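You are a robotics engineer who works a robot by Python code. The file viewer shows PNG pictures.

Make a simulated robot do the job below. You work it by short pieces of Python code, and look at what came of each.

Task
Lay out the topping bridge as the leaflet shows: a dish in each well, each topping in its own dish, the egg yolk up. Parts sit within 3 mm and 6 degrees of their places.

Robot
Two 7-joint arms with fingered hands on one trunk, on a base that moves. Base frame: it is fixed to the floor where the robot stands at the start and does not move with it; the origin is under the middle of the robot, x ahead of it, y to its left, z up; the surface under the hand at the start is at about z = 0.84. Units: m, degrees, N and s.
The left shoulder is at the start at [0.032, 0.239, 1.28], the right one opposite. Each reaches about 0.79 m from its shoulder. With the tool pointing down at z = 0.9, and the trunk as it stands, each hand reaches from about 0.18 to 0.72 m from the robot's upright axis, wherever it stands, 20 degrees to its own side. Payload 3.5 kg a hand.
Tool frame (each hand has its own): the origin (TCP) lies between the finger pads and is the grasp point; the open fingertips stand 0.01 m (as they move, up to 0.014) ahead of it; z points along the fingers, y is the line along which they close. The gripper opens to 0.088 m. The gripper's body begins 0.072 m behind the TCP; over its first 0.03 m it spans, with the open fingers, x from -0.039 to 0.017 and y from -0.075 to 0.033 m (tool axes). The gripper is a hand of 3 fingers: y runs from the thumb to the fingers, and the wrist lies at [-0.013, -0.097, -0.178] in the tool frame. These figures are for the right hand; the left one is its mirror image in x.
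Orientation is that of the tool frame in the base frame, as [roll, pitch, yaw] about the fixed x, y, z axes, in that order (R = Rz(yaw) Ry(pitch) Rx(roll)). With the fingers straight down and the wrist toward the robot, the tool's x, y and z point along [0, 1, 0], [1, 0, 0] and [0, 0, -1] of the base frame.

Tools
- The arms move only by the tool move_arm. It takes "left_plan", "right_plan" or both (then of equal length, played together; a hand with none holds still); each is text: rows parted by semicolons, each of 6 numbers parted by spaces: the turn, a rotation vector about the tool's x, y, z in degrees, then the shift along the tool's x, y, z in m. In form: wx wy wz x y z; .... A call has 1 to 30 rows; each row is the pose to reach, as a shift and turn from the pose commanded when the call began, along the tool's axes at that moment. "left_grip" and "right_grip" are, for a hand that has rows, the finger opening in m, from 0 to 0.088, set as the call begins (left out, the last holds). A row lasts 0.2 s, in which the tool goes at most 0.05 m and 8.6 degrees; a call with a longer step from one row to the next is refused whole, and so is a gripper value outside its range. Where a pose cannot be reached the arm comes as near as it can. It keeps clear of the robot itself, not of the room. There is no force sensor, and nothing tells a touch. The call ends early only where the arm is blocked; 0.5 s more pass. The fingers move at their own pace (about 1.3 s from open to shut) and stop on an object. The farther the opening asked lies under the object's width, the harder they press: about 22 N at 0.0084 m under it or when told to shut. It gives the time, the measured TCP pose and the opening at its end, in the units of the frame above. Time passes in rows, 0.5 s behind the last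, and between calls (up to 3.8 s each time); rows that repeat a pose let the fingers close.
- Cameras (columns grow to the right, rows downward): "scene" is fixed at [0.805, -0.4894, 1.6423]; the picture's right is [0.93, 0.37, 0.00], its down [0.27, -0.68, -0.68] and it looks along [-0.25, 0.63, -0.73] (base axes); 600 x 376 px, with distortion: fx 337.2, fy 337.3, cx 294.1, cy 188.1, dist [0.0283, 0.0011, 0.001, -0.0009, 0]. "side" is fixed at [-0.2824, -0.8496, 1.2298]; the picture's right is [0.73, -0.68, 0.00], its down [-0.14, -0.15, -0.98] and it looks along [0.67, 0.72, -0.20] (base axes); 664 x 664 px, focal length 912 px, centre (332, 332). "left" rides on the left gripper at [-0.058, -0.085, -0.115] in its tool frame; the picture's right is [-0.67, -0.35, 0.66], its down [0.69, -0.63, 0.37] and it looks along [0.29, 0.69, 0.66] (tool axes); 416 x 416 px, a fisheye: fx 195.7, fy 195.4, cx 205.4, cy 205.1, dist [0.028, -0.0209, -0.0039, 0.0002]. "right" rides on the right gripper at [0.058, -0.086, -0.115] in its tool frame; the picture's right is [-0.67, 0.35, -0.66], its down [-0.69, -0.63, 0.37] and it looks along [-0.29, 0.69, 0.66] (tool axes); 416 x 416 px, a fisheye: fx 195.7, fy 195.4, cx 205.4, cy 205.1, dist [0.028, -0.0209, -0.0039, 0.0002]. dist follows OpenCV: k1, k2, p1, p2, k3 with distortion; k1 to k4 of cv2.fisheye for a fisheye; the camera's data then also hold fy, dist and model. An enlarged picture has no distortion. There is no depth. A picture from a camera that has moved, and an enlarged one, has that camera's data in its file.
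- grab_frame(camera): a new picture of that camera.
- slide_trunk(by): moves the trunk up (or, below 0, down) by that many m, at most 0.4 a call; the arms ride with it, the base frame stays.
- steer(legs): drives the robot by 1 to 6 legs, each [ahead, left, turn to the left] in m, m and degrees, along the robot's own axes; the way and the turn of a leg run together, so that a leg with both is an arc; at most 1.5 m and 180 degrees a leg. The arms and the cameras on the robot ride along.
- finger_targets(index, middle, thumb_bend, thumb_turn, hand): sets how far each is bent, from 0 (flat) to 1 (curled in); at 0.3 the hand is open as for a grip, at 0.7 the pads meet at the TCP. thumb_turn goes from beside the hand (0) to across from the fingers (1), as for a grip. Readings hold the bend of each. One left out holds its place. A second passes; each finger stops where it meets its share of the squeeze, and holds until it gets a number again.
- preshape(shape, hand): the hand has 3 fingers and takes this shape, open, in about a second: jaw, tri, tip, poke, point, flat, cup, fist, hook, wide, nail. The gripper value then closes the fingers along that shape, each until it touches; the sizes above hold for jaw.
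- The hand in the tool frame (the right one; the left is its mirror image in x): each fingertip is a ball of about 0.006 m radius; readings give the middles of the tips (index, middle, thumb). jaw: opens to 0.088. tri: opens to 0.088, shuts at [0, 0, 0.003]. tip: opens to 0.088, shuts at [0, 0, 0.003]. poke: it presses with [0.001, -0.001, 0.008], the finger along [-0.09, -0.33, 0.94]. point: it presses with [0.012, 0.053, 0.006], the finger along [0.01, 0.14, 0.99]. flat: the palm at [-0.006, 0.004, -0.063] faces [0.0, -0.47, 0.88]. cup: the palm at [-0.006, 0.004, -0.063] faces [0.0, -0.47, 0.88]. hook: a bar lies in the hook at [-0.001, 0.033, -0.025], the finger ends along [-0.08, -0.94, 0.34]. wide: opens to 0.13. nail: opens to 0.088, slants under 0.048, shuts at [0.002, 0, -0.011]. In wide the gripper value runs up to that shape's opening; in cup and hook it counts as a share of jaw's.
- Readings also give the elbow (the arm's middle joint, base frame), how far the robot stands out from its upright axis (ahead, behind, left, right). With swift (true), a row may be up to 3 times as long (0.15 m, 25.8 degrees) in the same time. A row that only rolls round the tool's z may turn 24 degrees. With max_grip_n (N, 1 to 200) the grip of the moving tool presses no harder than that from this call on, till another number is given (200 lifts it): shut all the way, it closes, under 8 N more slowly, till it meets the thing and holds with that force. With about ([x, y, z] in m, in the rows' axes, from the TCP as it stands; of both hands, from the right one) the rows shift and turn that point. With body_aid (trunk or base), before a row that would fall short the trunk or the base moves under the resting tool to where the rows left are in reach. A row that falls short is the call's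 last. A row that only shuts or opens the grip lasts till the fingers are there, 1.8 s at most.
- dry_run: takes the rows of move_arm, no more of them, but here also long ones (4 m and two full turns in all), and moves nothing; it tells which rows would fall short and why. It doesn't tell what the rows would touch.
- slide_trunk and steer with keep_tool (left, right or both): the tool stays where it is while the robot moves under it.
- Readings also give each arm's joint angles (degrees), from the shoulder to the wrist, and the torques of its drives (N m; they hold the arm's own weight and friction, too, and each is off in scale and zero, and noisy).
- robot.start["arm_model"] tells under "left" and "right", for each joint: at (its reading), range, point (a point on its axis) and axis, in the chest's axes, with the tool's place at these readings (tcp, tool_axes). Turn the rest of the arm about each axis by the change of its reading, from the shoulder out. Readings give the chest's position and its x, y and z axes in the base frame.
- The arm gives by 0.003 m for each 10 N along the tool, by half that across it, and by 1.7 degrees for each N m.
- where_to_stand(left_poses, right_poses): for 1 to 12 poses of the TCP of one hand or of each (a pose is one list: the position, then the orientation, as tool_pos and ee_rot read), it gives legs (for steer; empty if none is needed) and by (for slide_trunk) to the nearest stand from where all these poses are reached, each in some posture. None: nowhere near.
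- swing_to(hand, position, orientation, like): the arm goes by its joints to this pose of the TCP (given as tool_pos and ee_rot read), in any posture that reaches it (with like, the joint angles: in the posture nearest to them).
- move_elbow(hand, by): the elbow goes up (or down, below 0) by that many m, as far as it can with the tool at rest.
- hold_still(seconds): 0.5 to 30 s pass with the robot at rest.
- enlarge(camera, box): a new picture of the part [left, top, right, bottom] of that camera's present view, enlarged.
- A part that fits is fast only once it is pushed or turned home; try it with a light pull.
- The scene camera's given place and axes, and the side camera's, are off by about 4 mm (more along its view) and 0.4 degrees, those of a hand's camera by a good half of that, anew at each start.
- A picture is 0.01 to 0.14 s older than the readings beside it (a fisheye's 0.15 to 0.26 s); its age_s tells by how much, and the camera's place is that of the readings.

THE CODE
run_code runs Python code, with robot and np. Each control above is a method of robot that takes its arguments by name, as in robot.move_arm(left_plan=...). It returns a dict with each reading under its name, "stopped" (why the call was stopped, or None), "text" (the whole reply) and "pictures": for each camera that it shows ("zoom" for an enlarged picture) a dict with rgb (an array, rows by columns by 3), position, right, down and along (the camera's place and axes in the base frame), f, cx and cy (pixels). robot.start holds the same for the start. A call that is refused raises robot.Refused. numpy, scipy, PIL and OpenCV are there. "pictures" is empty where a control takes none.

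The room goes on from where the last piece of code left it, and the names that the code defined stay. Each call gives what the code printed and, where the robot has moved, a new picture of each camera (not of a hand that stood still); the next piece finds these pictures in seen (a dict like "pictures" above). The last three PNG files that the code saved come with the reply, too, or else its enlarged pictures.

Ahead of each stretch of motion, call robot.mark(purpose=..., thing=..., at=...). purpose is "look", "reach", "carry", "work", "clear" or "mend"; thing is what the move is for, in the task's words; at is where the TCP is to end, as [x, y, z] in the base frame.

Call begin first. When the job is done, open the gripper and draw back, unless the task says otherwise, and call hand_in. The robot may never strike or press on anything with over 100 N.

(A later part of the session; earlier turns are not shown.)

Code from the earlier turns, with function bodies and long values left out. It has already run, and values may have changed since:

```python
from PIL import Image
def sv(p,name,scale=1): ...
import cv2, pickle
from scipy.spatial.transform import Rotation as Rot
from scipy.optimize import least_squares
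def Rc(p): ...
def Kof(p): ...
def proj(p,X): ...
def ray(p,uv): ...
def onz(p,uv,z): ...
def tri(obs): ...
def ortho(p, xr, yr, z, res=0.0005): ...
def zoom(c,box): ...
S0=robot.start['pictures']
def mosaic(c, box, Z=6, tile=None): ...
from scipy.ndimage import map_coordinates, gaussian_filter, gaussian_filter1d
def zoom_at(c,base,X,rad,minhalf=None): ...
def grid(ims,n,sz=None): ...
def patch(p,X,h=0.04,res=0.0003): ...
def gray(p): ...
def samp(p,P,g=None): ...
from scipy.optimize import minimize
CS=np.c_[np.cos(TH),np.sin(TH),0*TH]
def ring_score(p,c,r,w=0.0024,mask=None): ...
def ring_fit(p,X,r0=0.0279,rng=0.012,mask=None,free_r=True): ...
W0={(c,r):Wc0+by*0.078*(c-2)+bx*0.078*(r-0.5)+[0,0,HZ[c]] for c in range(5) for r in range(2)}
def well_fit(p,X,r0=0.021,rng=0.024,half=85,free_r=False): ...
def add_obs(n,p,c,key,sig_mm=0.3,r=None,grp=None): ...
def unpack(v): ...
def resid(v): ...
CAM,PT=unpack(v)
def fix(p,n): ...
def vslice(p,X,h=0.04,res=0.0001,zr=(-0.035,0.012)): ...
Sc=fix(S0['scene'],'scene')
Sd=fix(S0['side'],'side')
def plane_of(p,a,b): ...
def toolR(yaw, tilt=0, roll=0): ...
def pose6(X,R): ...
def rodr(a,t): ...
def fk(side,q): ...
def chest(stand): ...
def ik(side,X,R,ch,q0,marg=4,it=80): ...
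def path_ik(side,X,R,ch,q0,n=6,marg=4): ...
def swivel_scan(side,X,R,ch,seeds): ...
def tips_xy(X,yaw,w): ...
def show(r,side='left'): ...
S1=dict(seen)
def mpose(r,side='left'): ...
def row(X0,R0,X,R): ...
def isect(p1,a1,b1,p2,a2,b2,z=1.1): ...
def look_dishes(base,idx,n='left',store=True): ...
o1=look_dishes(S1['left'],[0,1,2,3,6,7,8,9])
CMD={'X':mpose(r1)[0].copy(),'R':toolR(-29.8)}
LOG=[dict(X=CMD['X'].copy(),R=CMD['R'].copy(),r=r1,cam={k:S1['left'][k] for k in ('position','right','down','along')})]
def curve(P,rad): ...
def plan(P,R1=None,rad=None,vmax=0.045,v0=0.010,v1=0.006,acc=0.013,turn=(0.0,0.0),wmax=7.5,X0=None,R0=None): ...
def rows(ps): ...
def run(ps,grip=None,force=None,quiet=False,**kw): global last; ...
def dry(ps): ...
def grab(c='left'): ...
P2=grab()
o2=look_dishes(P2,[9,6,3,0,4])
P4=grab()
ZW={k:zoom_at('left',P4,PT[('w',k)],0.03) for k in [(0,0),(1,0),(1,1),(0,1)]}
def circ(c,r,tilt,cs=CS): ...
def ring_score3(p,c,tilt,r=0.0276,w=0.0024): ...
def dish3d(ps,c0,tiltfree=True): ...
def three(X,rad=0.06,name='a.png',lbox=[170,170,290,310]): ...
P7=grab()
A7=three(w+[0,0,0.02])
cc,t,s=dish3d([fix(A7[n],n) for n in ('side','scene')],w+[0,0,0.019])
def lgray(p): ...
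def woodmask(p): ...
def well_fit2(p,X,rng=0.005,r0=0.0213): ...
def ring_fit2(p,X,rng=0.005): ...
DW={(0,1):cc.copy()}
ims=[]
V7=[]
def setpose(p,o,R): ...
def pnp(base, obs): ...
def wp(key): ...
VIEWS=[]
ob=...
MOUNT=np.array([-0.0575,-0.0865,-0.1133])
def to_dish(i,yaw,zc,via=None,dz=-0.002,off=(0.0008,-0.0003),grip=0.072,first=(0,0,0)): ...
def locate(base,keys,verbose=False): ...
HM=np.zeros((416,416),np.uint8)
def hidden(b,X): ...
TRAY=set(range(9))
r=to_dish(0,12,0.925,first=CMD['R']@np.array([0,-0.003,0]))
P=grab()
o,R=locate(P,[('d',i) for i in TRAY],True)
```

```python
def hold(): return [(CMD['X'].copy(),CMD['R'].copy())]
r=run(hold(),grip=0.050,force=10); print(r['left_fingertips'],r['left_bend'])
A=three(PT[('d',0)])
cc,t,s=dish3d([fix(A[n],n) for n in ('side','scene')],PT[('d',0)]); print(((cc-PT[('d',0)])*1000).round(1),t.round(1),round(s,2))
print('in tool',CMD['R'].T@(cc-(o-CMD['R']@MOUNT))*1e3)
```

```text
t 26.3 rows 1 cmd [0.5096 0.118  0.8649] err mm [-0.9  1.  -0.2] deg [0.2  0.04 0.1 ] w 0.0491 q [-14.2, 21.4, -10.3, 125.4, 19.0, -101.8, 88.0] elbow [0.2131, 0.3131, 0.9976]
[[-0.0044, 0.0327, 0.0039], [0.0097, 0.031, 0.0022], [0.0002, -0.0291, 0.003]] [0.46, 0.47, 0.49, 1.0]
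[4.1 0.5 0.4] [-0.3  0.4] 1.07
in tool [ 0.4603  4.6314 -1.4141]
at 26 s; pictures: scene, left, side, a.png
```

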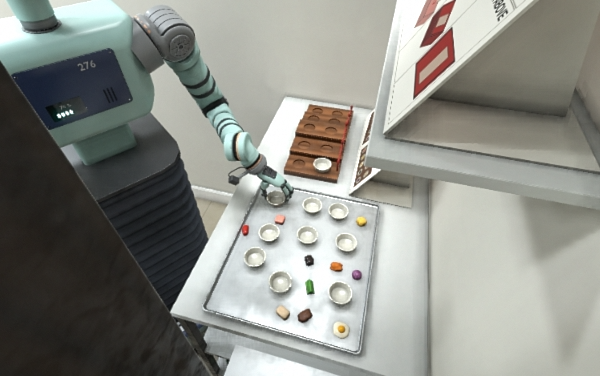

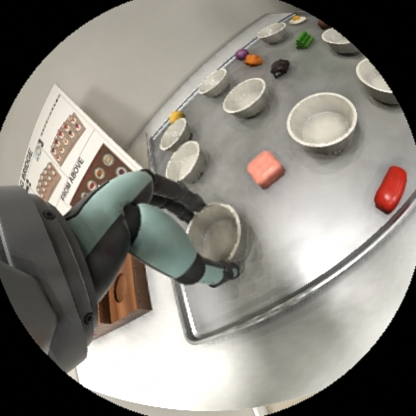

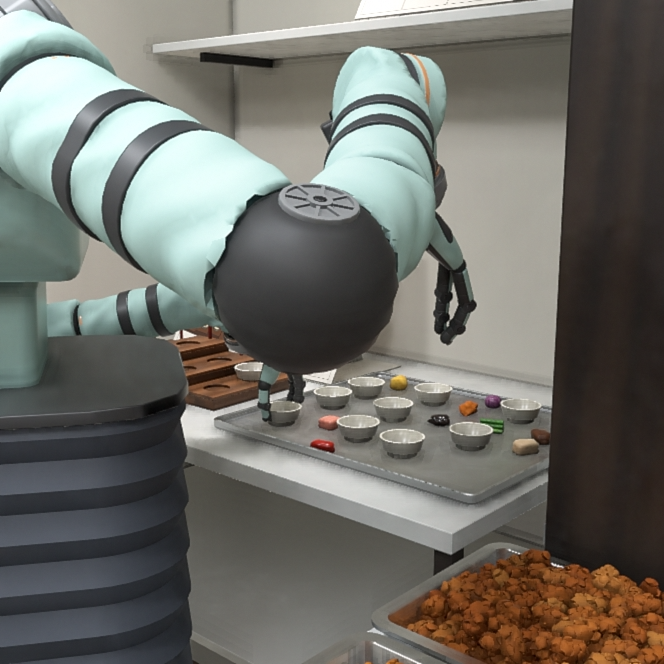

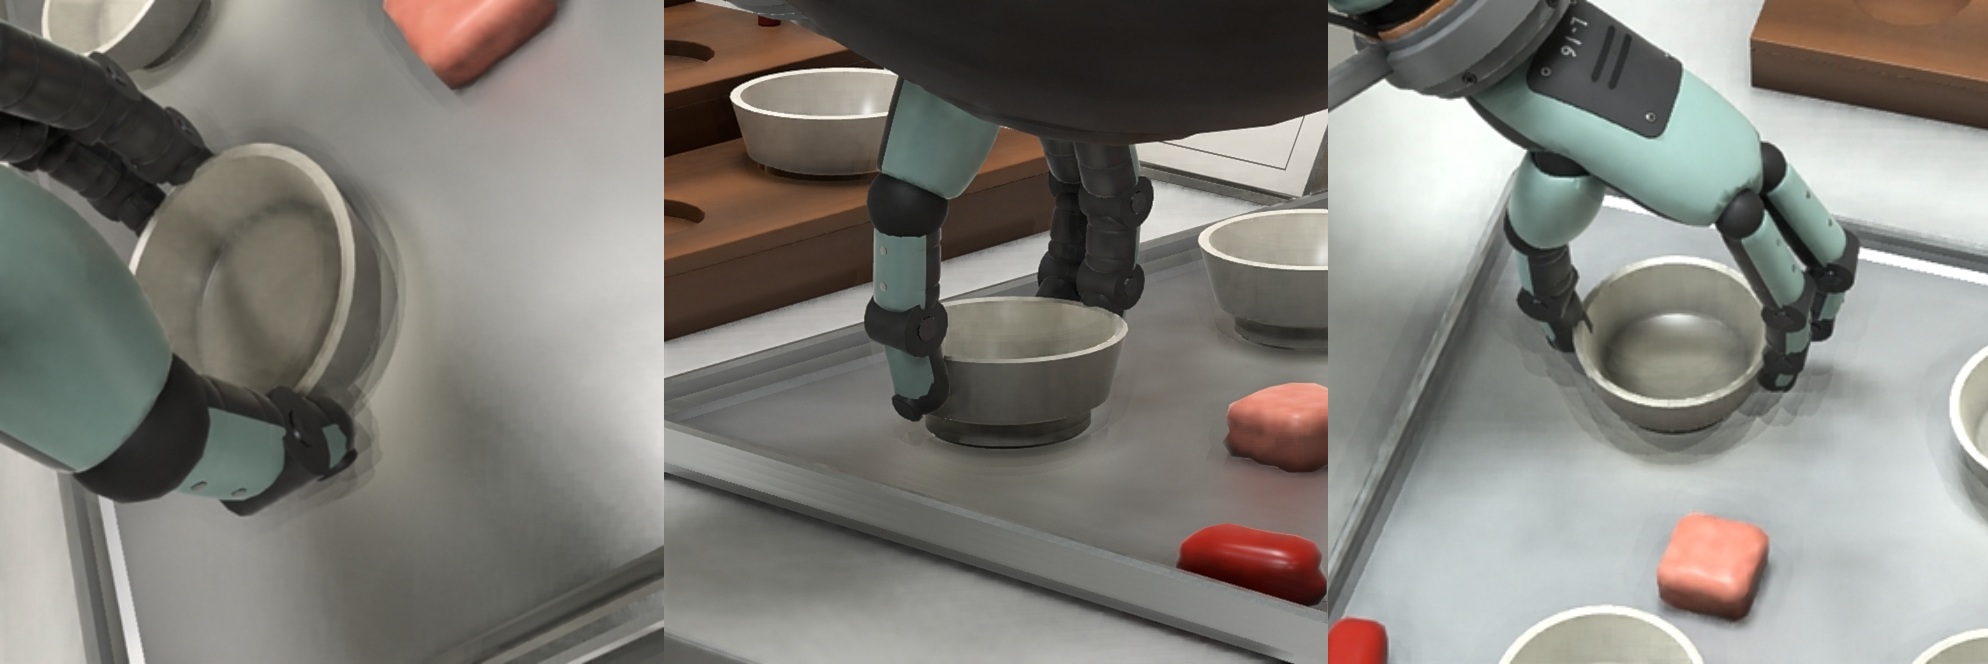

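```python
def to_well(k,yaw,zc,inhand,delta,via=None,gap=0.008,zl=None):
    w=PT[('w',k)]; Rw=toolR(yaw); H=w+[0,0,0.0238+gap]-Rw@np.array(inhand)-np.array(delta); X=CMD['X']
    P=[np.r_[X[:2],zl or zc]]+([] if via is None else [np.array(v) for v in via])+[np.r_[H[:2],zc],H]
    rad=[((zl or zc)-X[2]-0.025,0.07)]+[0.08]*(0 if via is None else len(via))+[(0.04,max(0.008,zc-H[2]-0.025))]
    ps=plan(P,Rw,rad=rad,turn=(0.035,0.04),v1=0.005); t=dry(ps); print(len(ps),t)
    assert t.startswith('every')
    robot.mark(purpose='carry',thing='dish to its well',at=(H-[0,0,gap+0.004]).tolist())
    return run(ps)
def measure_dish(k,c0,side=False,name='a.png',verbose=False):
    w=PT[('w',k)]; P=grab()
    keys=[('p',j) for j in DW if j!=k]+[('w',j) for j in W0 if j not in DW and j!=k]
    keys=sorted(keys,key=lambda q:np.linalg.norm(wp(q)-P['position']))[:6]
    o,R=locate(P,keys,verbose)
    A=three(c0-[0,0,0.008],name=name); V={'left':setpose(A['left'],o,R),'scene':fix(A['scene'],'scene'),'side':fix(A['side'],'side')}
    res={}
    for names in [['left'],['left','scene']]+([['side','scene']] if side else []):
        cc,t,s=dish3d([V[n] for n in names],c0); res[tuple(names)]=(cc,t,s); print(names,((cc-w-[0,0,0.0238])*1000).round(1),t.round(1),round(s,2))
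    cc,t,s=res[('left','scene')]
    print('in tool',(CMD['R'].T@(cc-(o-CMD['R']@MOUNT))*1e3).round(1))
    im=np.array(Image.open(name)); pts=circ(cc,0.0276,np.radians(t))
    for n,x0,sx in (('left',0,0),('scene',1328,200)):
        kk=664/V[n]['rgb'].shape[0]
        for u in (proj(V[n],pts[::3])+.5)*kk-.5: cv2.circle(im,(int(round(u[0]-sx+x0)),int(round(u[1]))),1,(255,0,0),-1)
    Image.fromarray(im).save(name)
    return cc,t,res
k=(4,1)
r=to_well(k,52,0.945,(0.0005,0.0046,-0.0014),(0.001,0.004,0.002),via=[(0.565,0.27,0.945),(0.545,0.47,0.945)],zl=0.925); print(r['left_fingertips'])
cc,t,res=measure_dish(k,PT[('w',k)]+[0,0,0.0238+0.008],verbose=True)
```

```text
16 every row is in reach
t 30.0 rows 16 cmd [0.5578 0.6026 0.8875] err mm [1.  0.1 2.2] deg [-0.02  0.14  0.  ] w 0.0507 q [-23.0, 40.2, 47.6, 79.0, 43.9, -73.1, 58.0] elbow [0.2266, 0.4236, 1.0735]
[[-0.0042, 0.0318, 0.0032], [0.0098, 0.0323, 0.0027], [0.0011, -0.0296, 0.003]]
   ('w', (3, 1)) [-3.1 -0.9  0. ] 1.34 True
   ('w', (3, 0)) [-2.6 -0.4  0. ] 1.21 True
pnp n 2 [ 2.85  0.46  0.82 -0.    0.03  0.07] 0.3 hand-cmd mm [2.9 2.8 4.1]
['left'] [1.8 0.4 6. ] [2.9 1.1] 0.47
['left', 'scene'] [ 1.  -2.7  9.1] [0.4 0.6] 0.95
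in tool [ 0.3  2.9 -0.4]
at 30 s; pictures: scene, left, side, a.png
```

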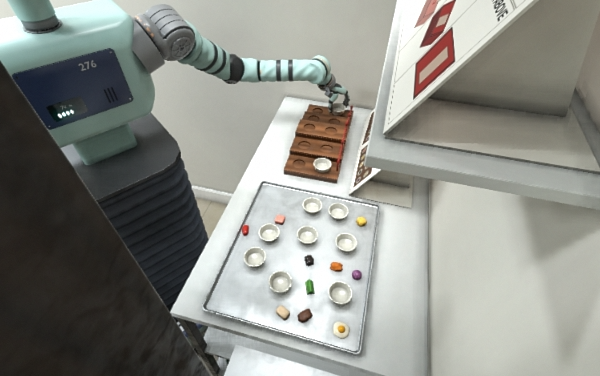

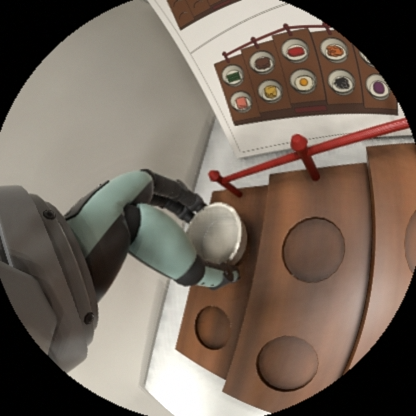

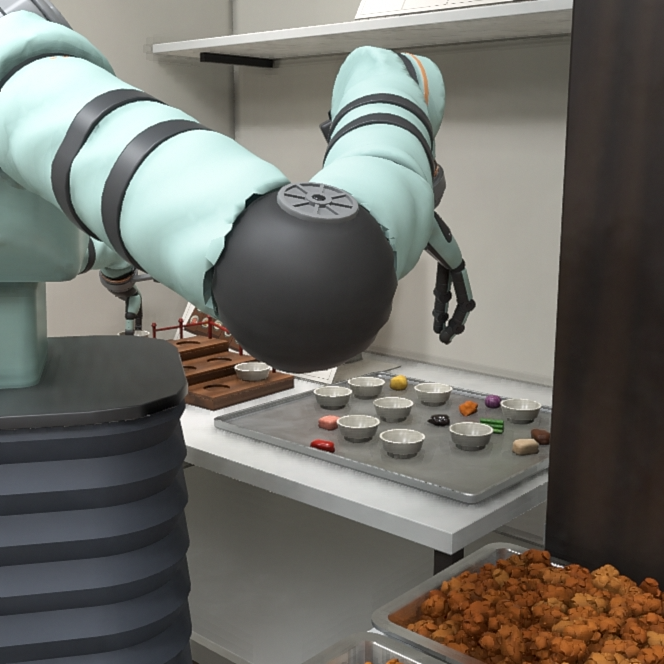

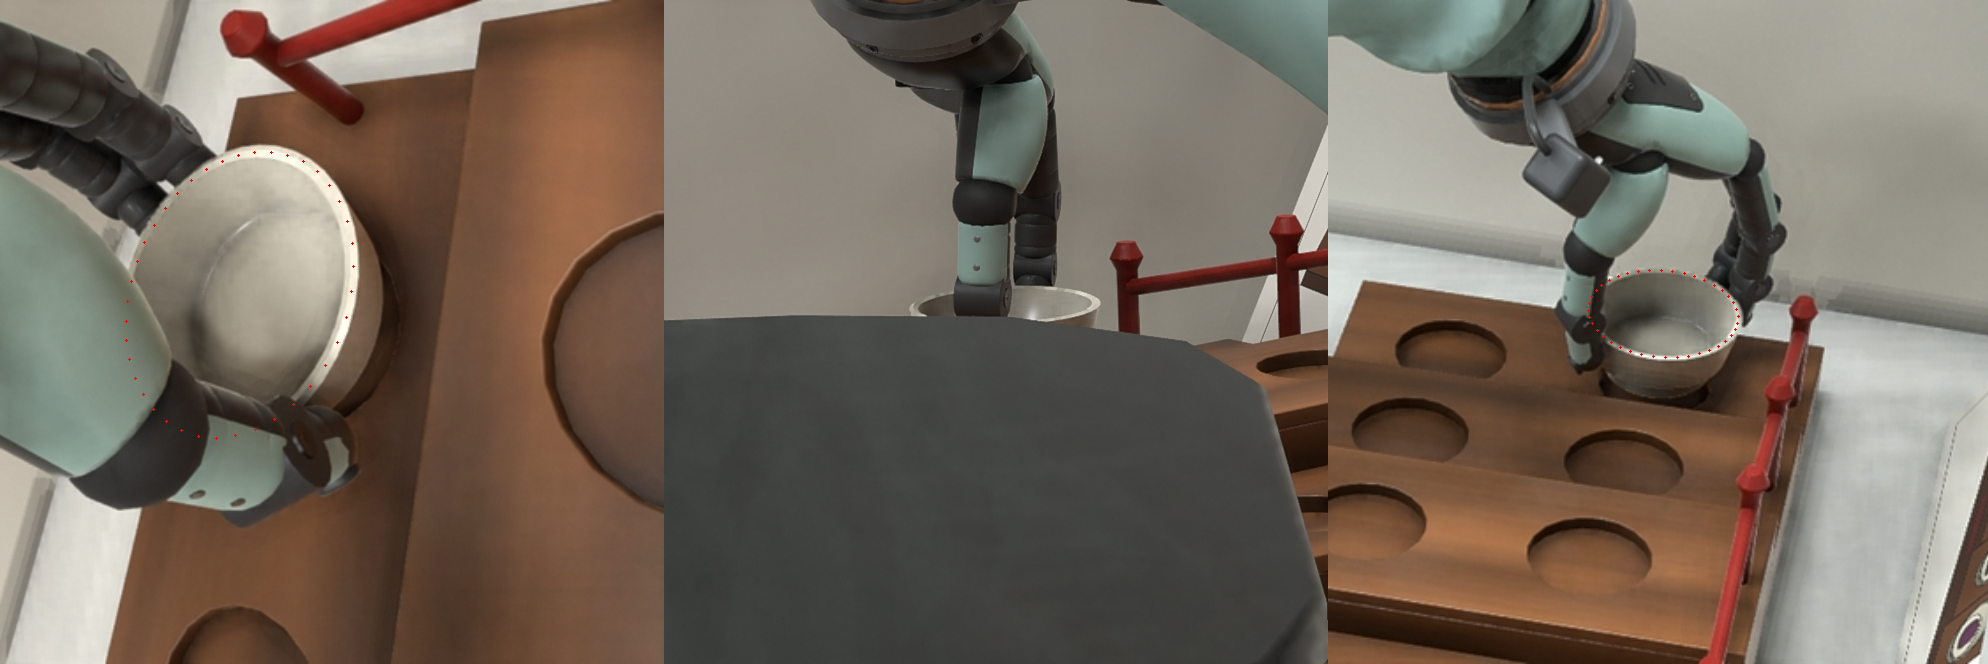

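```python
def whitemask(p):
    if 'wh' not in p:
        a=gaussian_filter(p['rgb'].astype(np.float32),(0.7,0.7,0)); p['wh']=((a[...,0]>=a[...,1]*0.95)&(a[...,0]<a[...,2]*1.3)&(a.mean(2)>95)).astype(np.float32)
    return p['wh']
def sgray(p):
    if 'sg' not in p: p['sg']=gaussian_filter(gray(p),0.6)
    return p['sg']
RI,ROUT=0.0264,0.0290
def rim_edges(p,c,t,win):
    out=[]; g=sgray(p); wh=whitemask(p); dd=np.linspace(-win,win,41)
    mid=samp(p,circ(c,0.0277,t),wh)
    for e,(r,sg) in enumerate(((RI,1),(ROUT,-1))):
        P=np.array([circ(c,r+d,t) for d in dd]); I=samp(p,P,g); G=np.gradient(I,axis=0)*sg; G=np.nan_to_num(G,nan=-1e3)
        for j in range(len(CS)):
            i=G[:,j].argmax()
            if i<2 or i>38 or mid[j]<0.5: continue
            amp=(I[min(i+8,40),j]-I[max(i-8,0),j])*sg
            if not amp>8: continue
            a,b,c_=G[i-1:i+2,j]; f=0.5*(a-c_)/(a-2*b+c_-1e-9)
            out.append((e,ray(p,proj(p,P[i,j]+f*(P[i+1,j]-P[i,j])))[0],j))
    return out
def rim_fit(ps,c,t=(0,0),wts=None,freeR=False,tiltsig=5,prior=None):
    v=np.r_[np.array(c)*1e3,t,0,0].astype(float)
    for win in (0.0013,0.001,0.0008):
        E=[rim_edges(p,v[:3]/1e3,np.radians(v[3:5]),win) for p in ps]
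        def res(v):
            c=v[:3]/1e3; Rt=Rot.from_rotvec(np.radians([v[3],v[4],0])).as_matrix(); n=Rt[:,2]; out=[]
            for i,(p,e) in enumerate(zip(ps,E)):
                if not e: continue
                d=np.array([x[1] for x in e]); rr=np.array([(RI+v[5]/1e3,ROUT+v[6]/1e3)[x[0]] for x in e]); o=p['position']
                q=o+d*(((c-o)@n)/(d@n))[:,None]-c; rn=np.linalg.norm(q,axis=1); u=q/rn[:,None]
                nn=np.cross(np.cross(n,u),d); nn/=np.linalg.norm(nn,axis=1,keepdims=True)
                out+=list((rn-rr)*np.abs((u*nn).sum(1))*1e3/0.12*(1 if wts is None else wts[i]))
            return np.r_[out,v[3:5]/tiltsig,v[5:]/(1 if freeR else 0.003)]
        s=least_squares(res,v,loss='cauchy'); v=s.x
    rr=res(v)[:-4]
    return v[:3]/1e3,v[3:5],dict(n=[len(e) for e in E],med=round(float(np.median(np.abs(rr)))*0.12,3),dR=v[5:].round(2),sd=np.sqrt(np.diag(np.linalg.inv(s.jac.T@s.jac+1e-9*np.eye(7))))[:5].round(2))
def locate(base,keys,verbose=False,nmax=6):
    ob=[]; b=fix(base,'left')
    for key in sorted(keys,key=lambda q:np.linalg.norm(wp(q)-b['position'])):
        X=wp(key); v=X-b['position']; ang=np.degrees(np.arccos(v@b['along']/np.linalg.norm(v)))
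        if ang>63 or hidden(b,X) or len(ob)>=nmax: continue
        z=zoom_at('left',base,X,0.034); zf=fix(z,'left'); dist=np.linalg.norm(v)
        c,s=(well_fit2 if key[0]=='w' else ring_fit2)(zf,X,0.005 if dist<0.25 else 0.008)
        ok=s>(0.7 if key[0]=='w' else 0.5)
        if verbose: print('  ',key,((c-X)*1e3).round(1),round(s,2),ok)
        if ok: ob.append((X,z,proj(zf,c)[0],0.3))
    o,R,v,m=pnp(base,ob); LOG[-1]['pnp']=(o,R)
    print('pnp n',len(ob),v.round(2),round(m,1),'hand-cmd mm',((o-CMD['R']@MOUNT-CMD['X'])*1e3).round(1))
    return o,R
# test on the seated first dish (three views, hand camera located)
o7,R7=LOG[7]['pnp']; V={'left':setpose(A7['left'],o7,R7),'scene':fix(A7['scene'],'scene'),'side':fix(A7['side'],'side')}
for names in (['left'],['scene'],['side'],['side','scene'],['left','scene'],['left','side','scene']):
    c_,t_,inf=rim_fit([V[n] for n in names],DW[(0,1)],freeR=len(names)==3); print(names,((c_-PT[('w',(0,1))]-[0,0,.0238])*1e3).round(2),t_.round(1),inf)
w=PT[('w',k)]; P=grab(); o,R=locate(P,[('w',j) for j in W0 if j!=k],True)
A=three(w+[0,0,0.024]); V={'left':setpose(A['left'],o,R),'scene':fix(A['scene'],'scene'),'side':fix(A['side'],'side')}
for names in (['left'],['scene'],['left','scene'],['side','scene'],['left','side','scene']):
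    c_,t_,inf=rim_fit([V[n] for n in names],cc,t); print(names,((c_-w-[0,0,.0238])*1e3).round(2),t_.round(1),inf)
```

```text
['left'] [ 0.36 -0.08 -3.45] [0.1 0.1] {'n': [137], 'med': 0.061, 'dR': array([-0.,  0.]), 'sd': array([0.4 , 0.18, 0.48, 0.2 , 0.23])}
['scene'] [-0.52  4.42 -8.72] [0.6 0.2] {'n': [136], 'med': 0.096, 'dR': array([-0.,  0.]), 'sd': array([1.08, 3.71, 3.64, 0.25, 0.21])}
['side'] [ 1.48  0.81 -4.48] [ 0.  -0.1] {'n': [148], 'med': 0.087, 'dR': array([-0.,  0.]), 'sd': array([1.37, 1.79, 0.55, 0.07, 0.08])}
['side', 'scene'] [ 0.8  -0.23 -4.14] [ 0.2 -0.2] {'n': [147, 135], 'med': 0.099, 'dR': array([-0.,  0.]), 'sd': array([0.03, 0.04, 0.03, 0.05, 0.06])}
['left', 'scene'] [ 0.87 -0.33 -4.05] [ 0.2 -0.1] {'n': [140, 134], 'med': 0.092, 'dR': array([-0.,  0.]), 'sd': array([0.02, 0.02, 0.03, 0.08, 0.08])}
['left', 'side', 'scene'] [ 0.87 -0.29 -4.08] [ 0.1 -0.1] {'n': [140, 159, 134], 'med': 0.084, 'dR': array([-0.04,  0.1 ]), 'sd': array([0.03, 0.03, 0.02, 0.04, 0.05])}
   ('w', (3, 1)) [-3.1 -0.9  0. ] 1.34 True
   ('w', (3, 0)) [-2.6 -0.5  0. ] 1.22 True
   ('w', (4, 0)) [-3.2 -0.8  0. ] 1.09 True
pnp n 3 [ 2.78  0.65  0.51 -0.08 -0.05  0.05] 0.8 hand-cmd mm [2.8 3.  3.8]
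['left'] [ 0.51 -3.6  10.62] [-0.   0.4] {'n': [125], 'med': 0.062, 'dR': array([-0.,  0.]), 'sd': array([0.19, 0.53, 0.64, 0.3 , 0.23])}
['scene'] [ 1.46 -5.08 10.5 ] [0.6 0.2] {'n': [143], 'med': 0.129, 'dR': array([ 0., -0.]), 'sd': array([0.67, 3.27, 2.22, 0.16, 0.12])}
['left', 'scene'] [ 1.01 -1.97  8.62] [0.9 0.1] {'n': [129, 139], 'med': 0.117, 'dR': array([-0.,  0.]), 'sd': array([0.03, 0.06, 0.06, 0.06, 0.1 ])}
['side', 'scene'] [ 1.07 -3.29  9.3 ] [0.6 0.1] {'n': [119, 146], 'med': 0.097, 'dR': array([0., 0.]), 'sd': array([0.03, 0.05, 0.03, 0.05, 0.06])}
['left', 'side', 'scene'] [ 1.01 -2.37  8.99] [ 0.6 -0.1] {'n': [128, 102, 124], 'med': 0.144, 'dR': array([-0.,  0.]), 'sd': array([0.02, 0.04, 0.03, 0.05, 0.08])}
at 30 s; pictures: a.png
```

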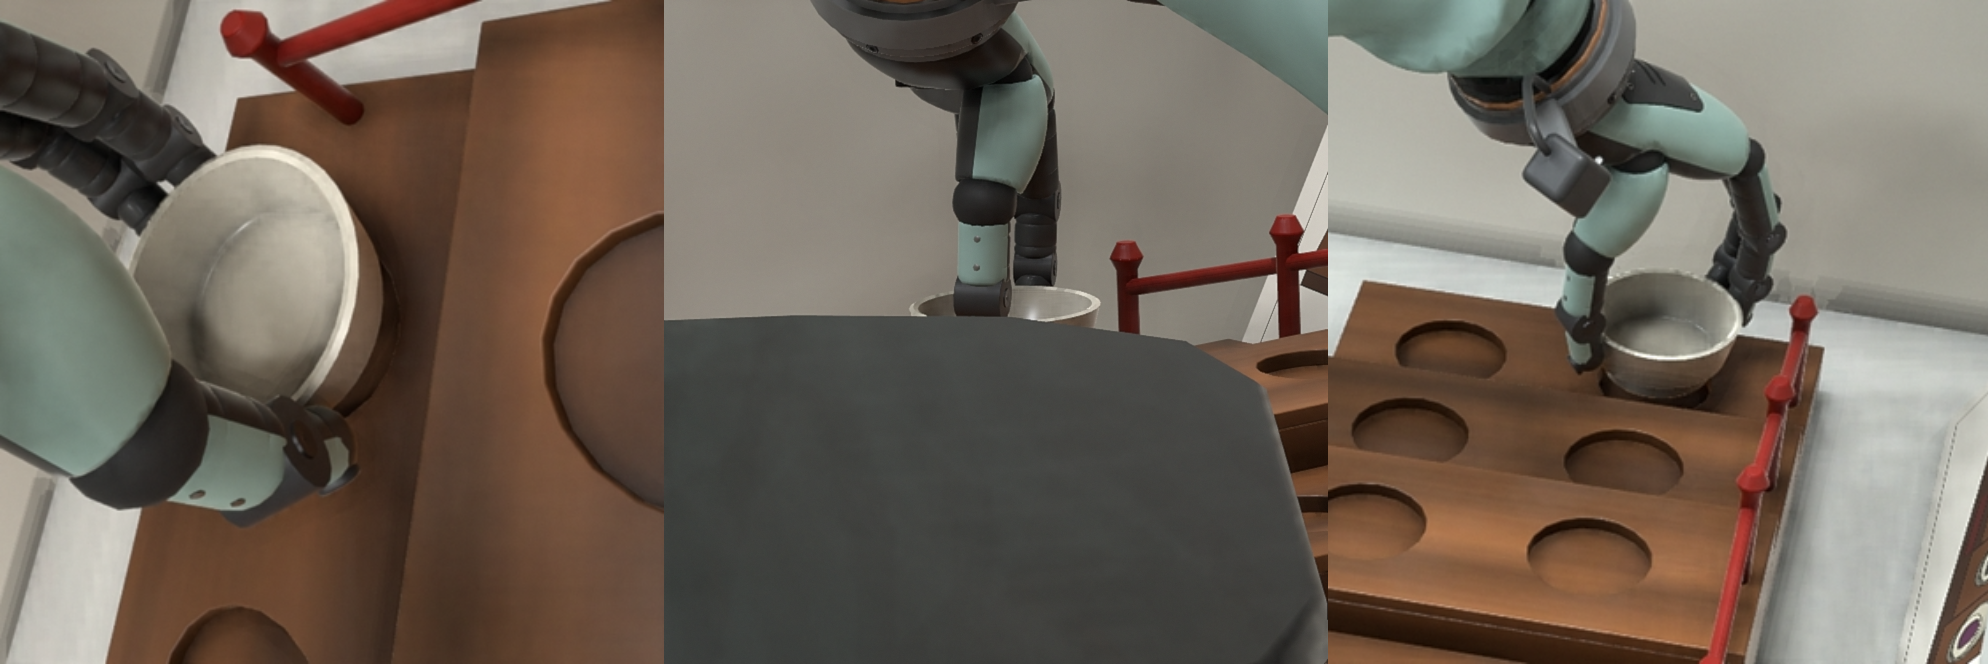

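```python
RI,ROUT=0.02636,0.0291
def insert(k,e,t=(0,0),depth=0.0036):
    # e: foot offset from the well top (m); t: tilt (deg)
    e=np.array(e); X=CMD['X']; R1=CMD['R']
    if np.hypot(*t)>1.5:
        c=X+[0,0,0.001]; Rc_=Rot.from_rotvec(-np.radians([t[0],t[1],0])).as_matrix(); R1=Rc_@R1
    A=X+[-e[0],-e[1],-max(e[2]-0.0035,0.001)]; B=X+[-e[0],-e[1],-e[2]-depth]
    ps=[(X+(A-X)*[0.7,0.7,0.5],Rot.from_rotvec(0.6*Rot.from_matrix(R1@CMD['R'].T).as_rotvec()).as_matrix()@CMD['R']),(A,R1),(A+(B-A)*0.4,R1),(A+(B-A)*0.75,R1),(B,R1)]
    tq=np.array(last['left_joint torques']); r=run(ps); print('dtorque',(np.array(r['left_joint torques'])-tq).round(1)); return r
def measure_dish(k,c0,name='a.png',verbose=False,coarse=True,side=True):
    w=PT[('w',k)]; P=grab()
    o,R=locate(P,[('p',j) for j in DW if j!=k]+[('w',j) for j in W0 if j not in DW and j!=k]+[('d',i) for i in TRAY],verbose,nmax=5)
    A=three(c0-[0,0,0.008],name=name); V={'left':setpose(A['left'],o,R),'scene':fix(A['scene'],'scene'),'side':fix(A['side'],'side')}
    cc,t,s=dish3d([V['left'],V['scene']],c0); res={}
    for names in [['left'],['left','scene']]+([['side','scene']] if side else []):
        c_,t_,inf=rim_fit([V[n] for n in names],cc,t); res[tuple(names)]=(c_,t_,inf); print(names,((c_-w-[0,0,0.0238])*1000).round(1),t_.round(1),inf['n'],inf['med'])
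    c_,t_,_=res[('left',)]
    ih=CMD['R'].T@(c_-(o-CMD['R']@MOUNT)); print('in tool',(ih*1e3).round(1))
    im=np.array(Image.open(name)); pts=circ(c_,0.0277,np.radians(t_))
    for n,x0,sx in (('left',0,0),('side',664,0),('scene',1328,200)):
        kk=664/V[n]['rgb'].shape[0]
        for u in (proj(V[n],pts[::4])+.5)*kk-.5: cv2.circle(im,(int(round(u[0]-sx+x0)),int(round(u[1]))),1,(255,0,0),-1)
    Image.fromarray(im).resize((1494,498),Image.LANCZOS).save(name)
    return c_,t_,res,ih
r=insert(k,(0.0008,-0.0031,0.0095))
cc,t,res,ih=measure_dish(k,w+[0,0,0.021],side=False)
```

```text
t 31.3 rows 5 cmd [0.557  0.6057 0.8744] err mm [0.1 1.9 0.6] deg [-0.14 -0.02  0.1 ] w 0.0507 q [-22.5, 39.8, 46.8, 76.6, 42.6, -70.1, 56.7] elbow [0.2271, 0.4197, 1.0762]
dtorque [ 0.4 -0.2 -0.7 -0.2 -0.   0.  -0. ]
pnp n 3 [ 2.48  1.6   0.13 -0.07 -0.08  0.07] 0.8 hand-cmd mm [2.7 3.4 3.2]
['left'] [-0.3  0.7 -3.9] [0.4 0.3] [126] 0.053
['left', 'scene'] [-0.1  1.3 -4.8] [ 0.8 -0.3] [130, 110] 0.122
in tool [ 0.4  2.5 -1.4]
at 31 s; pictures: scene, left, side, a.png
```

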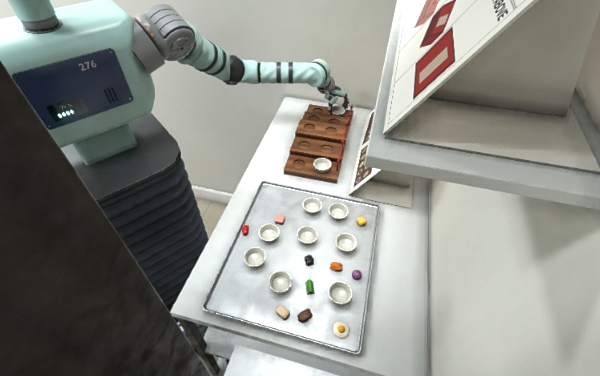

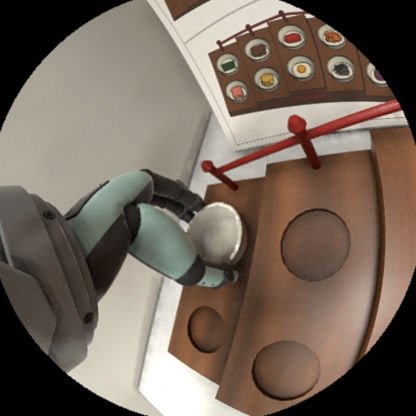

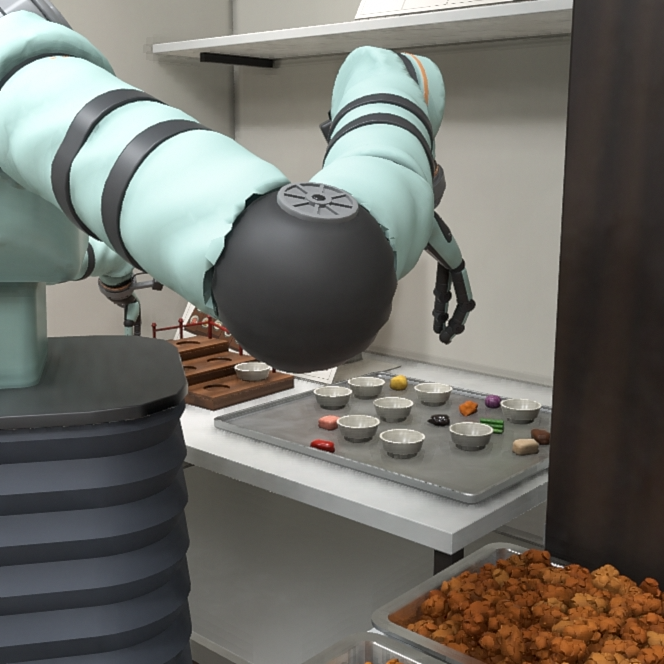

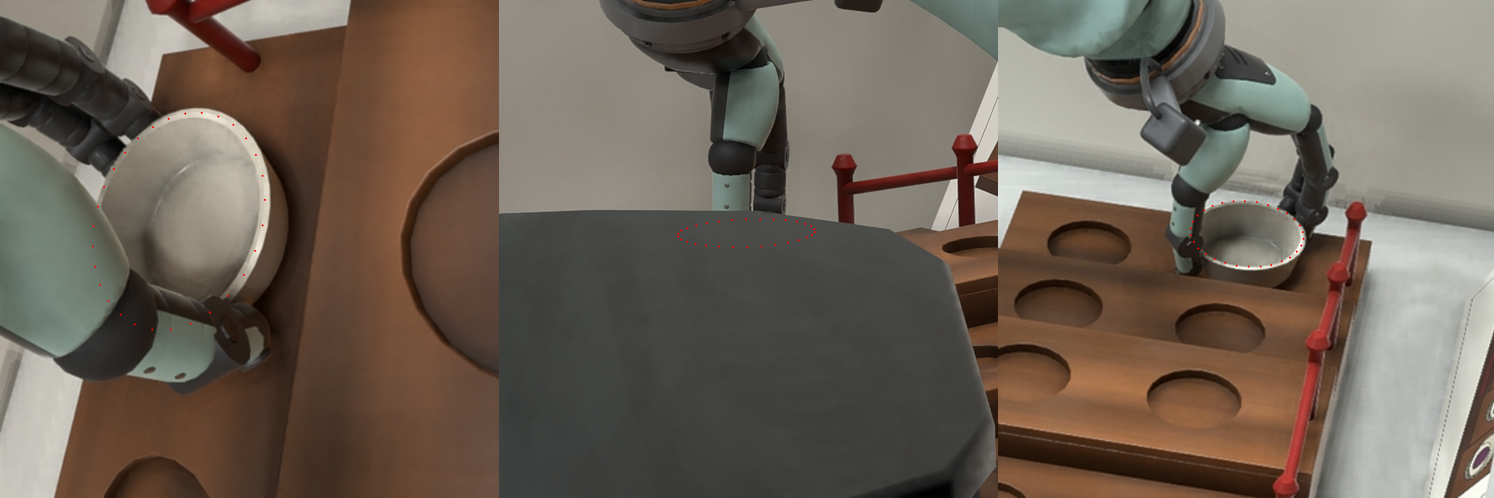

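```python
def release(k,cc,grip=0.068):
    robot.mark(purpose='clear',thing='dish in its well',at=(CMD['X']+[0,0,0.05]).tolist())
    r=run(hold(),grip=grip); print(r['left_fingertips']); DW[k]=np.r_[cc[:2],PT[('w',k)][2]+0.0238-0.0041]
def grip_dish(i):
    TRAY.discard(i); r=run(hold(),grip=0.050); print(r['left_fingertips'])
    P=grab(); o,R=locate(P,[('d',j) for j in TRAY]+[('p',j) for j in DW],nmax=4)
    a=zoom('left',[170,170,290,310]); V=setpose(a,o,R); c0=PT[('d',i)]+CMD['R']@[0,0.002,0]
    c,s=ring_fit2(V,c0,0.006); c_,t_,inf=rim_fit([V],c)
    ih=CMD['R'].T@(c_-(o-CMD['R']@MOUNT)); print('moved',((c_-PT[('d',i)])*1e3).round(1),'tilt',t_.round(1),'in tool',(ih*1e3).round(1),inf['n'],inf['med'])
    assert 0.044<r['left_width']<0.056 and abs(c_[2]-PT[('d',i)][2])<0.004
    return ih
release(k,cc)
r=to_dish(4,15,0.945,via=[(0.565,0.33,0.945)],first=CMD['R']@np.array([0,0.003,0]))
ih=grip_dish(4)
k=(4,0)
r=to_well(k,45,0.945,ih,(0.0025,0.003,0.003),via=[(0.535,0.30,0.945)],zl=0.925); print(r['left_fingertips'])
cc,t,res,ih=measure_dish(k,PT[('w',k)]+[0,0,0.0238+0.008],verbose=True,side=False)
```

```text
t 32.7 rows 1 cmd [0.557  0.6057 0.8744] err mm [0.  1.8 0.6] deg [-0.08  0.06  0.1 ] w 0.0683 q [-22.5, 39.8, 46.8, 76.6, 42.6, -70.1, 56.7] elbow [0.2271, 0.4197, 1.0762]
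[[-0.0047, 0.0403, 0.0026], [0.0086, 0.0394, 0.0031], [-0.0002, -0.0386, 0.0023]]
19 every row is in reach
t 37.0 rows 19 cmd [0.6467 0.0265 0.8649] err mm [-0.8  0.4  1.2] deg [0.07 0.12 0.1 ] w 0.0723 q [15.9, 20.2, -12.1, 94.6, 22.8, -102.9, 92.6] elbow [0.3508, 0.2168, 1.0067]
t 38.5 rows 1 cmd [0.6467 0.0265 0.8649] err mm [-0.9  0.6  1.4] deg [0.07 0.12 0.1 ] w 0.0494 q [15.9, 20.2, -12.1, 94.6, 22.9, -102.9, 92.6] elbow [0.3508, 0.2168, 1.0067]
[[-0.0047, 0.032, 0.0026], [0.0091, 0.0315, 0.0026], [-0.0005, -0.0299, 0.003]]
pnp n 4 [ 0.95 -2.76 -1.31 -0.    0.08  0.11] 0.5 hand-cmd mm [ 0.7 -0.1  2. ]
moved [3.5 1.2 0.3] tilt [0.4 0.2] in tool [ 2.   2.3 -0.3] [113] 0.056
18 every row is in reach
t 43.1 rows 18 cmd [0.4808 0.595  0.8876] err mm [-0.5  0.   0. ] deg [ 0.07  0.21 -0.3 ] w 0.0506 q [-37.6, 32.6, 49.0, 92.4, 50.2, -66.9, 50.2] elbow [0.1381, 0.4228, 1.0896]
[[-0.0045, 0.0312, 0.0029], [0.0091, 0.0315, 0.0026], [0.0003, -0.0328, 0.0025]]
   ('w', (3, 0)) [-4.  -0.5  0. ] 1.33 True
   ('w', (3, 1)) [-4.2 -0.5  0. ] 1.21 True
   ('p', (4, 1)) [-4.2 -2.2  0. ] 0.86 True
pnp n 3 [ 3.16 -0.05  1.41  0.03  0.1   0.07] 1.4 hand-cmd mm [1.5 0.7 3.1]
['left'] [-1.7 -2.4  7.8] [-0.1  0.5] [129] 0.055
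['left', 'scene'] [-0.6  0.1  4.5] [ 1.  -0.8] [128, 77] 0.118
in tool [ 2.4  1.8 -0. ]
at 43 s; pictures: scene, left, side, a.png
```

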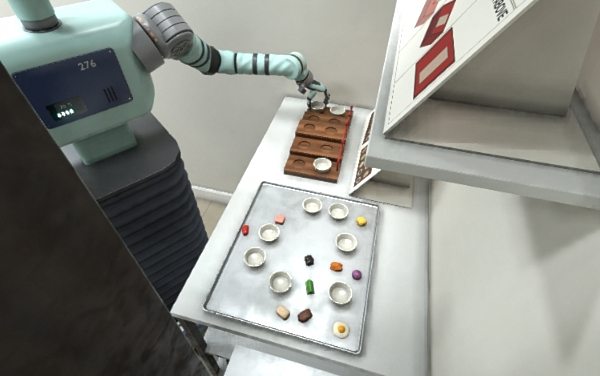

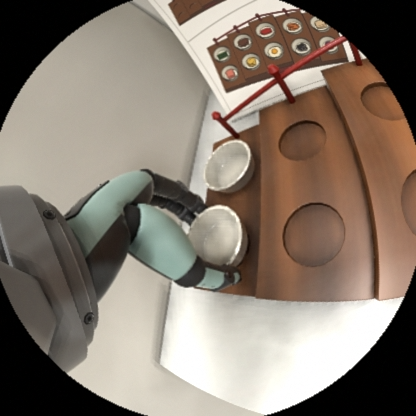

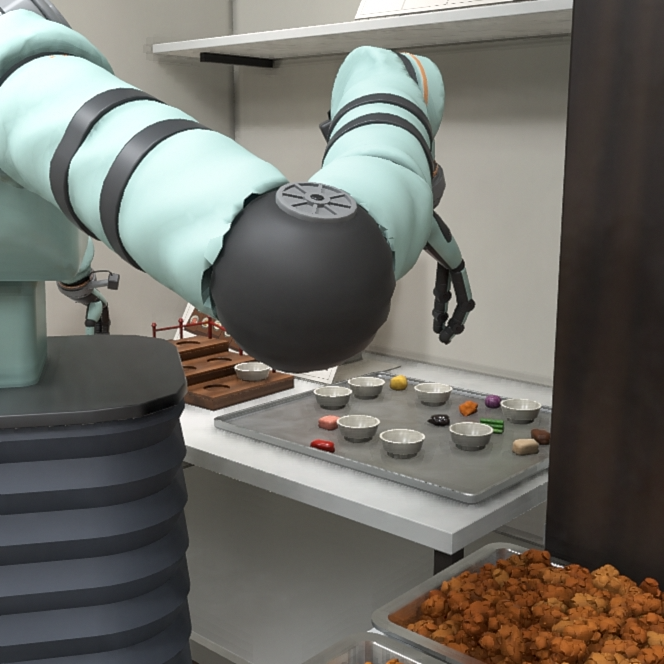

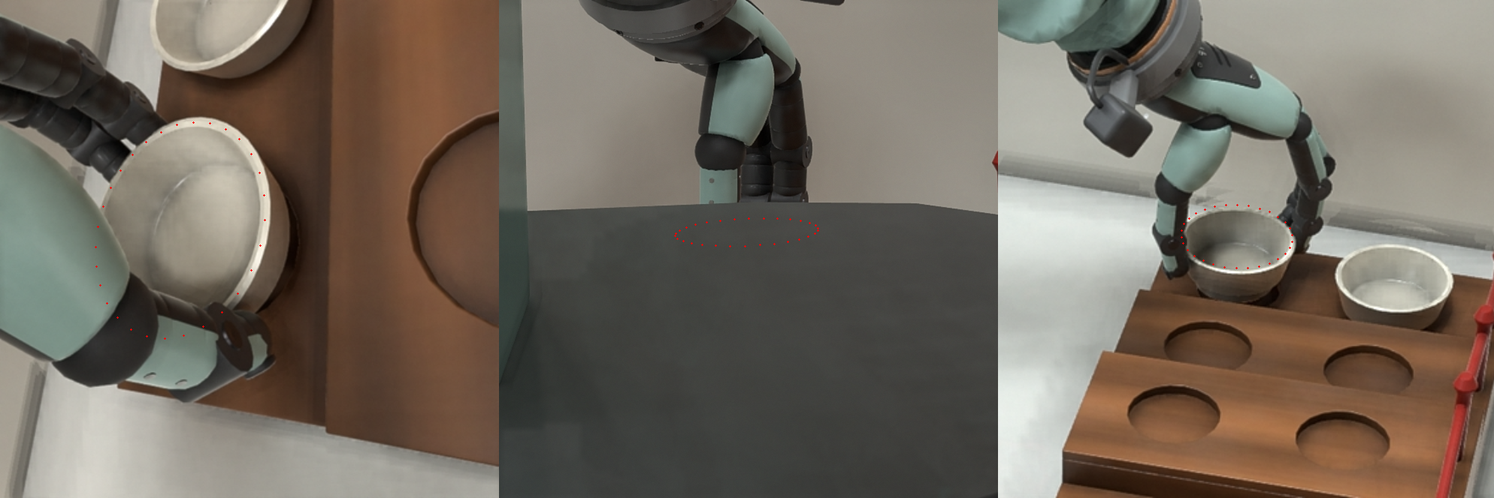

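```python
def scene_rim(X,name='scene'):
    base=Sc if name=='scene' else Sd
    z=fix(zoom_at(name,base,X,0.045),name); c,s=ring_fit2(z,X,0.004); c_,t_,inf=rim_fit([z],c)
    d=c_-z['position']; c2=z['position']+d*(X[2]-z['position'][2])/d[2]
    return c2,t_,inf
def collect(base,keys,verbose=False,nmax=6):
    ob=[]; b=fix(base,'left')
    for key in sorted(keys,key=lambda q:np.linalg.norm(wp(q)-b['position'])):
        X=wp(key); v=X-b['position']; ang=np.degrees(np.arccos(v@b['along']/np.linalg.norm(v)))
        if ang>63 or hidden(b,X) or len(ob)>=nmax: continue
        z=zoom_at('left',base,X,0.034); zf=fix(z,'left'); dist=np.linalg.norm(v); dep=None
        c,s=(well_fit2 if key[0]=='w' else ring_fit2)(zf,X,0.006 if dist<0.25 else 0.009)
        ok=s>(0.7 if key[0]=='w' else 0.45)
        if ok and key[0]!='w':
            c_,t_,inf=rim_fit([zf],c,tiltsig=0.2)
            if inf['n'][0]>150 and inf['med']<0.15 and dist<0.22: dep=np.linalg.norm(c_-zf['position']); c=c_
        if verbose: print('  ',key,((c-X)*1e3).round(1),round(s,2),ok,dep)
        if ok: ob.append((X,Rc(zf)@ray(zf,proj(zf,c)[0])[0],dep,0.3))
    return b,ob
def solve(b,ob,held=None,rays=()):
    o0=np.array(b['position']); R0=Rc(b)
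    def res(v):
        R=Rot.from_rotvec(v[3:6]).as_matrix()@R0; out=[]
        for X,d,dep,s in ob:
            c=R@(X-o0-v[:3]); n=np.linalg.norm(c); out+=list((c-d*n)/(s/1e3))
            if dep is not None: out.append((n-dep)/(0.0007*(dep/0.16)**2))
        if held is not None:
            c=R@(v[6:]-o0-v[:3]); n=np.linalg.norm(c); h=np.linalg.norm(held); out+=list((c-held/h*n)/0.0001)+[(n-h)/0.0005]
            for o,X,s in rays:
                d=(X-o)/np.linalg.norm(X-o); out+=list(np.cross(d,v[6:]-o)/(s/1e3))
        return np.r_[out,v[:3]/0.003,v[3:6]/np.radians(0.15)]
    v0=np.zeros(6) if held is None else np.r_[np.zeros(6),o0+R0.T@held]
    s=least_squares(res,v0,x_scale=0.001,loss='soft_l1'); v=s.x; o=o0+v[:3]; R=Rot.from_rotvec(v[3:6]).as_matrix()@R0
    LOG[-1]['pnp']=(o,R); sd=np.sqrt(np.diag(np.linalg.inv(s.jac.T@s.jac)))*1e3
    print(' pnp n',len(ob),(v[:3]*1e3).round(1),np.degrees(v[3:6]).round(2),'maxres',round(np.abs(res(v)[:-6]).max(),1),'hand-cmd',((o-CMD['R']@MOUNT-CMD['X'])*1e3).round(1),'sd',sd[-3:].round(2) if held is not None else sd[:3].round(2))
    return o,R,(v[6:] if held is not None else None)
def locate(base,keys,verbose=False,nmax=6):
    b,ob=collect(base,keys,verbose,nmax); o,R,_=solve(b,ob); return o,R
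def marks(k=None): return [('p',j) for j in DW if j!=k]+[('w',j) for j in W0 if j not in DW and j!=k]+[('d',i) for i in TRAY]
def measure_dish(k,c0,name='a.png',verbose=False,side=False):
    w=PT[('w',k)]; P=grab(); b,ob=collect(P,marks(k),verbose,5); o,R,_=solve(b,ob)
    A=three(c0-[0,0,0.008],name=name); V={'left':setpose(A['left'],o,R),'scene':fix(A['scene'],'scene'),'side':fix(A['side'],'side')}
    c1=o+CMD['R']@(IH-MOUNT); c,s=ring_fit2(V['left'],c1,0.004); cl,t,inf=rim_fit([V['left']],c)
    if inf['med']>0.09 or inf['n'][0]<100:
        c,t,s=dish3d([V['left']],c); cl,t,inf=rim_fit([V['left']],c,t)
    print(' left',((cl-w-[0,0,0.0238])*1e3).round(1),t.round(1),inf['n'],inf['med']); rays=[]
    for n in ['scene']+(['side'] if side else []):
        c,s=ring_fit2(V[n],cl,0.005); c_,t_,inf=rim_fit([V[n]],c,t); oo=V[n]['position']; d=c_-oo; c2=oo+d*(cl[2]-oo[2])/d[2]
        print(' ',n,((c2-w-[0,0,0.0238])*1e3).round(1),t_.round(1),inf['n'],inf['med'])
        if inf['n'][0]>70 and inf['med']<0.2: rays.append((oo,c_,0.25))
    o,R,cc=solve(b,ob,R@(cl-o),rays); V['left']=setpose(A['left'],o,R)
    ih=CMD['R'].T@(cc-(o-CMD['R']@MOUNT)); e=cc-w-[0,0,0.0238]; print('FOOT',(e*1e3).round(1),'tilt',t.round(1),'in tool',(ih*1e3).round(1))
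    im=np.array(Image.open(name)); pts=circ(cc,0.0277,np.radians(t))
    for n,x0,sx in (('left',0,0),('side',664,0),('scene',1328,200)):
        kk=664/V[n]['rgb'].shape[0]
        for u in (proj(V[n],pts[::4])+.5)*kk-.5: cv2.circle(im,(int(round(u[0]-sx+x0)),int(round(u[1]))),1,(255,0,0),-1)
    Image.fromarray(im).resize((1494,498),Image.LANCZOS).save(name)
    return cc,t,e,ih
def recheck(j):
    c2,t_,inf=scene_rim(DW[j]); print('placed',j,((c2-PT[('w',j)])*1e3).round(1),t_.round(1),inf['n'],inf['med'])
    if inf['n'][0]>120 and inf['med']<0.2: DW[j]=c2
recheck((4,1)); recheck((0,1))
IH=ih
cc,t,e,ih=measure_dish(k,PT[('w',k)]+[0,0,0.0238+0.008],verbose=True)
```

```text
placed (4, 1) [-0.5 -0.7 19.7] [0.1 0.1] [222] 0.131
placed (0, 1) [ 0.8 -0.3 19.7] [0.2 0. ] [226] 0.089
   ('w', (3, 0)) [-4.  -0.5  0. ] 1.33 True None
   ('w', (3, 1)) [-4.2 -0.5  0. ] 1.21 True None
   ('p', (4, 1)) [-4.1 -0.2 -0.4] 0.85 True 0.19600386441702056
 pnp n 3 [3.9 0.4 0.3] [-0.04 -0.01 -0.02] maxres 0.3 hand-cmd [2.2 1.1 2. ] sd [0.46 0.42 0.6 ]
 left [-0.7 -2.1  6.5] [-0.2  0.5] [128] 0.054
  scene [-1.2 -4.   6.5] [-0.4  0.8] [152] 0.133
 pnp n 3 [3.6 0.2 0.2] [-0.03  0.    0.15] maxres 3.1 hand-cmd [1.9 0.9 1.9] sd [0.28 0.42 0.55]
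FOOT [-1.1 -2.4  6.4] tilt [-0.2  0.5] in tool [2.1 1.8 0.2]
at 43 s; pictures: a.png
```

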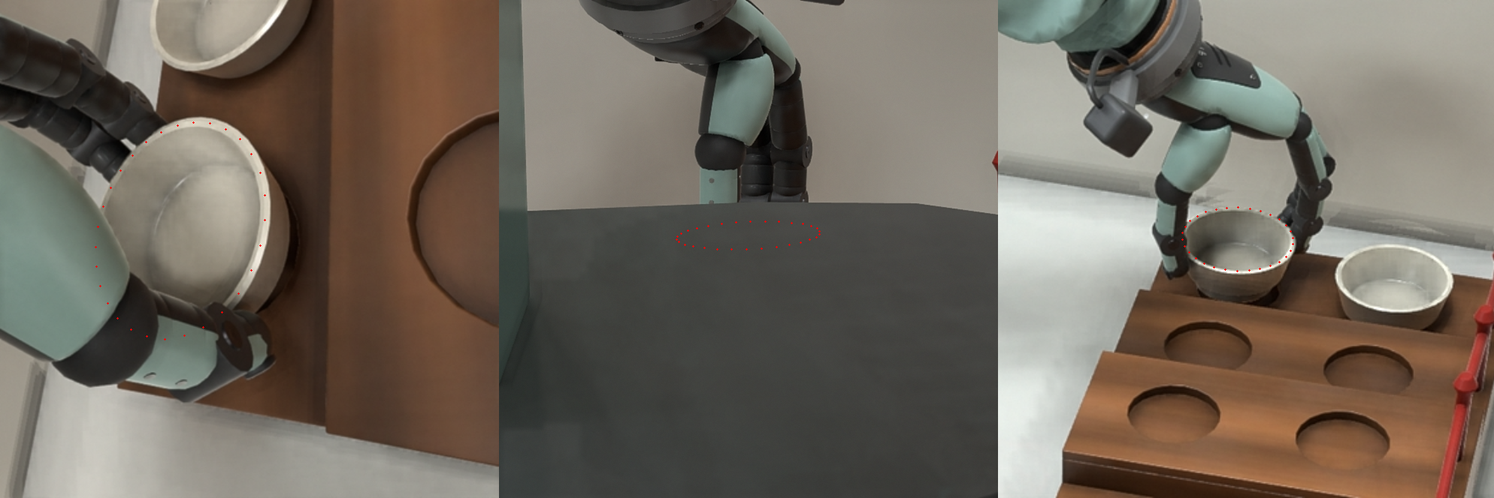

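```python
r=insert(k,(-0.0010,-0.0024,0.0061),depth=0.0033)
cc,t,e,ih=measure_dish(k,PT[('w',k)]+[0,0,0.020])
```

```text
t 44.3 rows 5 cmd [0.4818 0.5974 0.8782] err mm [-0.4 -0.5  1.9] deg [ 0.    0.28 -0.3 ] w 0.0506 q [-36.9, 32.7, 48.5, 90.5, 49.6, -65.3, 49.1] elbow [0.1437, 0.4224, 1.0889]
dtorque [ 0.2 -0.1  0.3 -0.   0.   0.   0. ]
 pnp n 3 [2.5 1.4 2. ] [-0.05  0.02 -0.04] maxres 0.5 hand-cmd [1.7 1.9 4.8] sd [0.45 0.41 0.61]
 left [ 0.   0.9 -0.3] [-0.4  0.2] [128] 0.05
  scene [ 0.2 -2.3 -0.3] [-0.4  0.9] [153] 0.155
 pnp n 3 [2.4 1.4 1.6] [-0.05  0.02  0.13] maxres 4.9 hand-cmd [1.6 1.8 4.3] sd [0.27 0.4  0.54]
FOOT [-0.1  0.7 -0.9] tilt [-0.4  0.2] in tool [1.8 1.9 0.5]
at 44 s; pictures: scene, left, side, a.png
```

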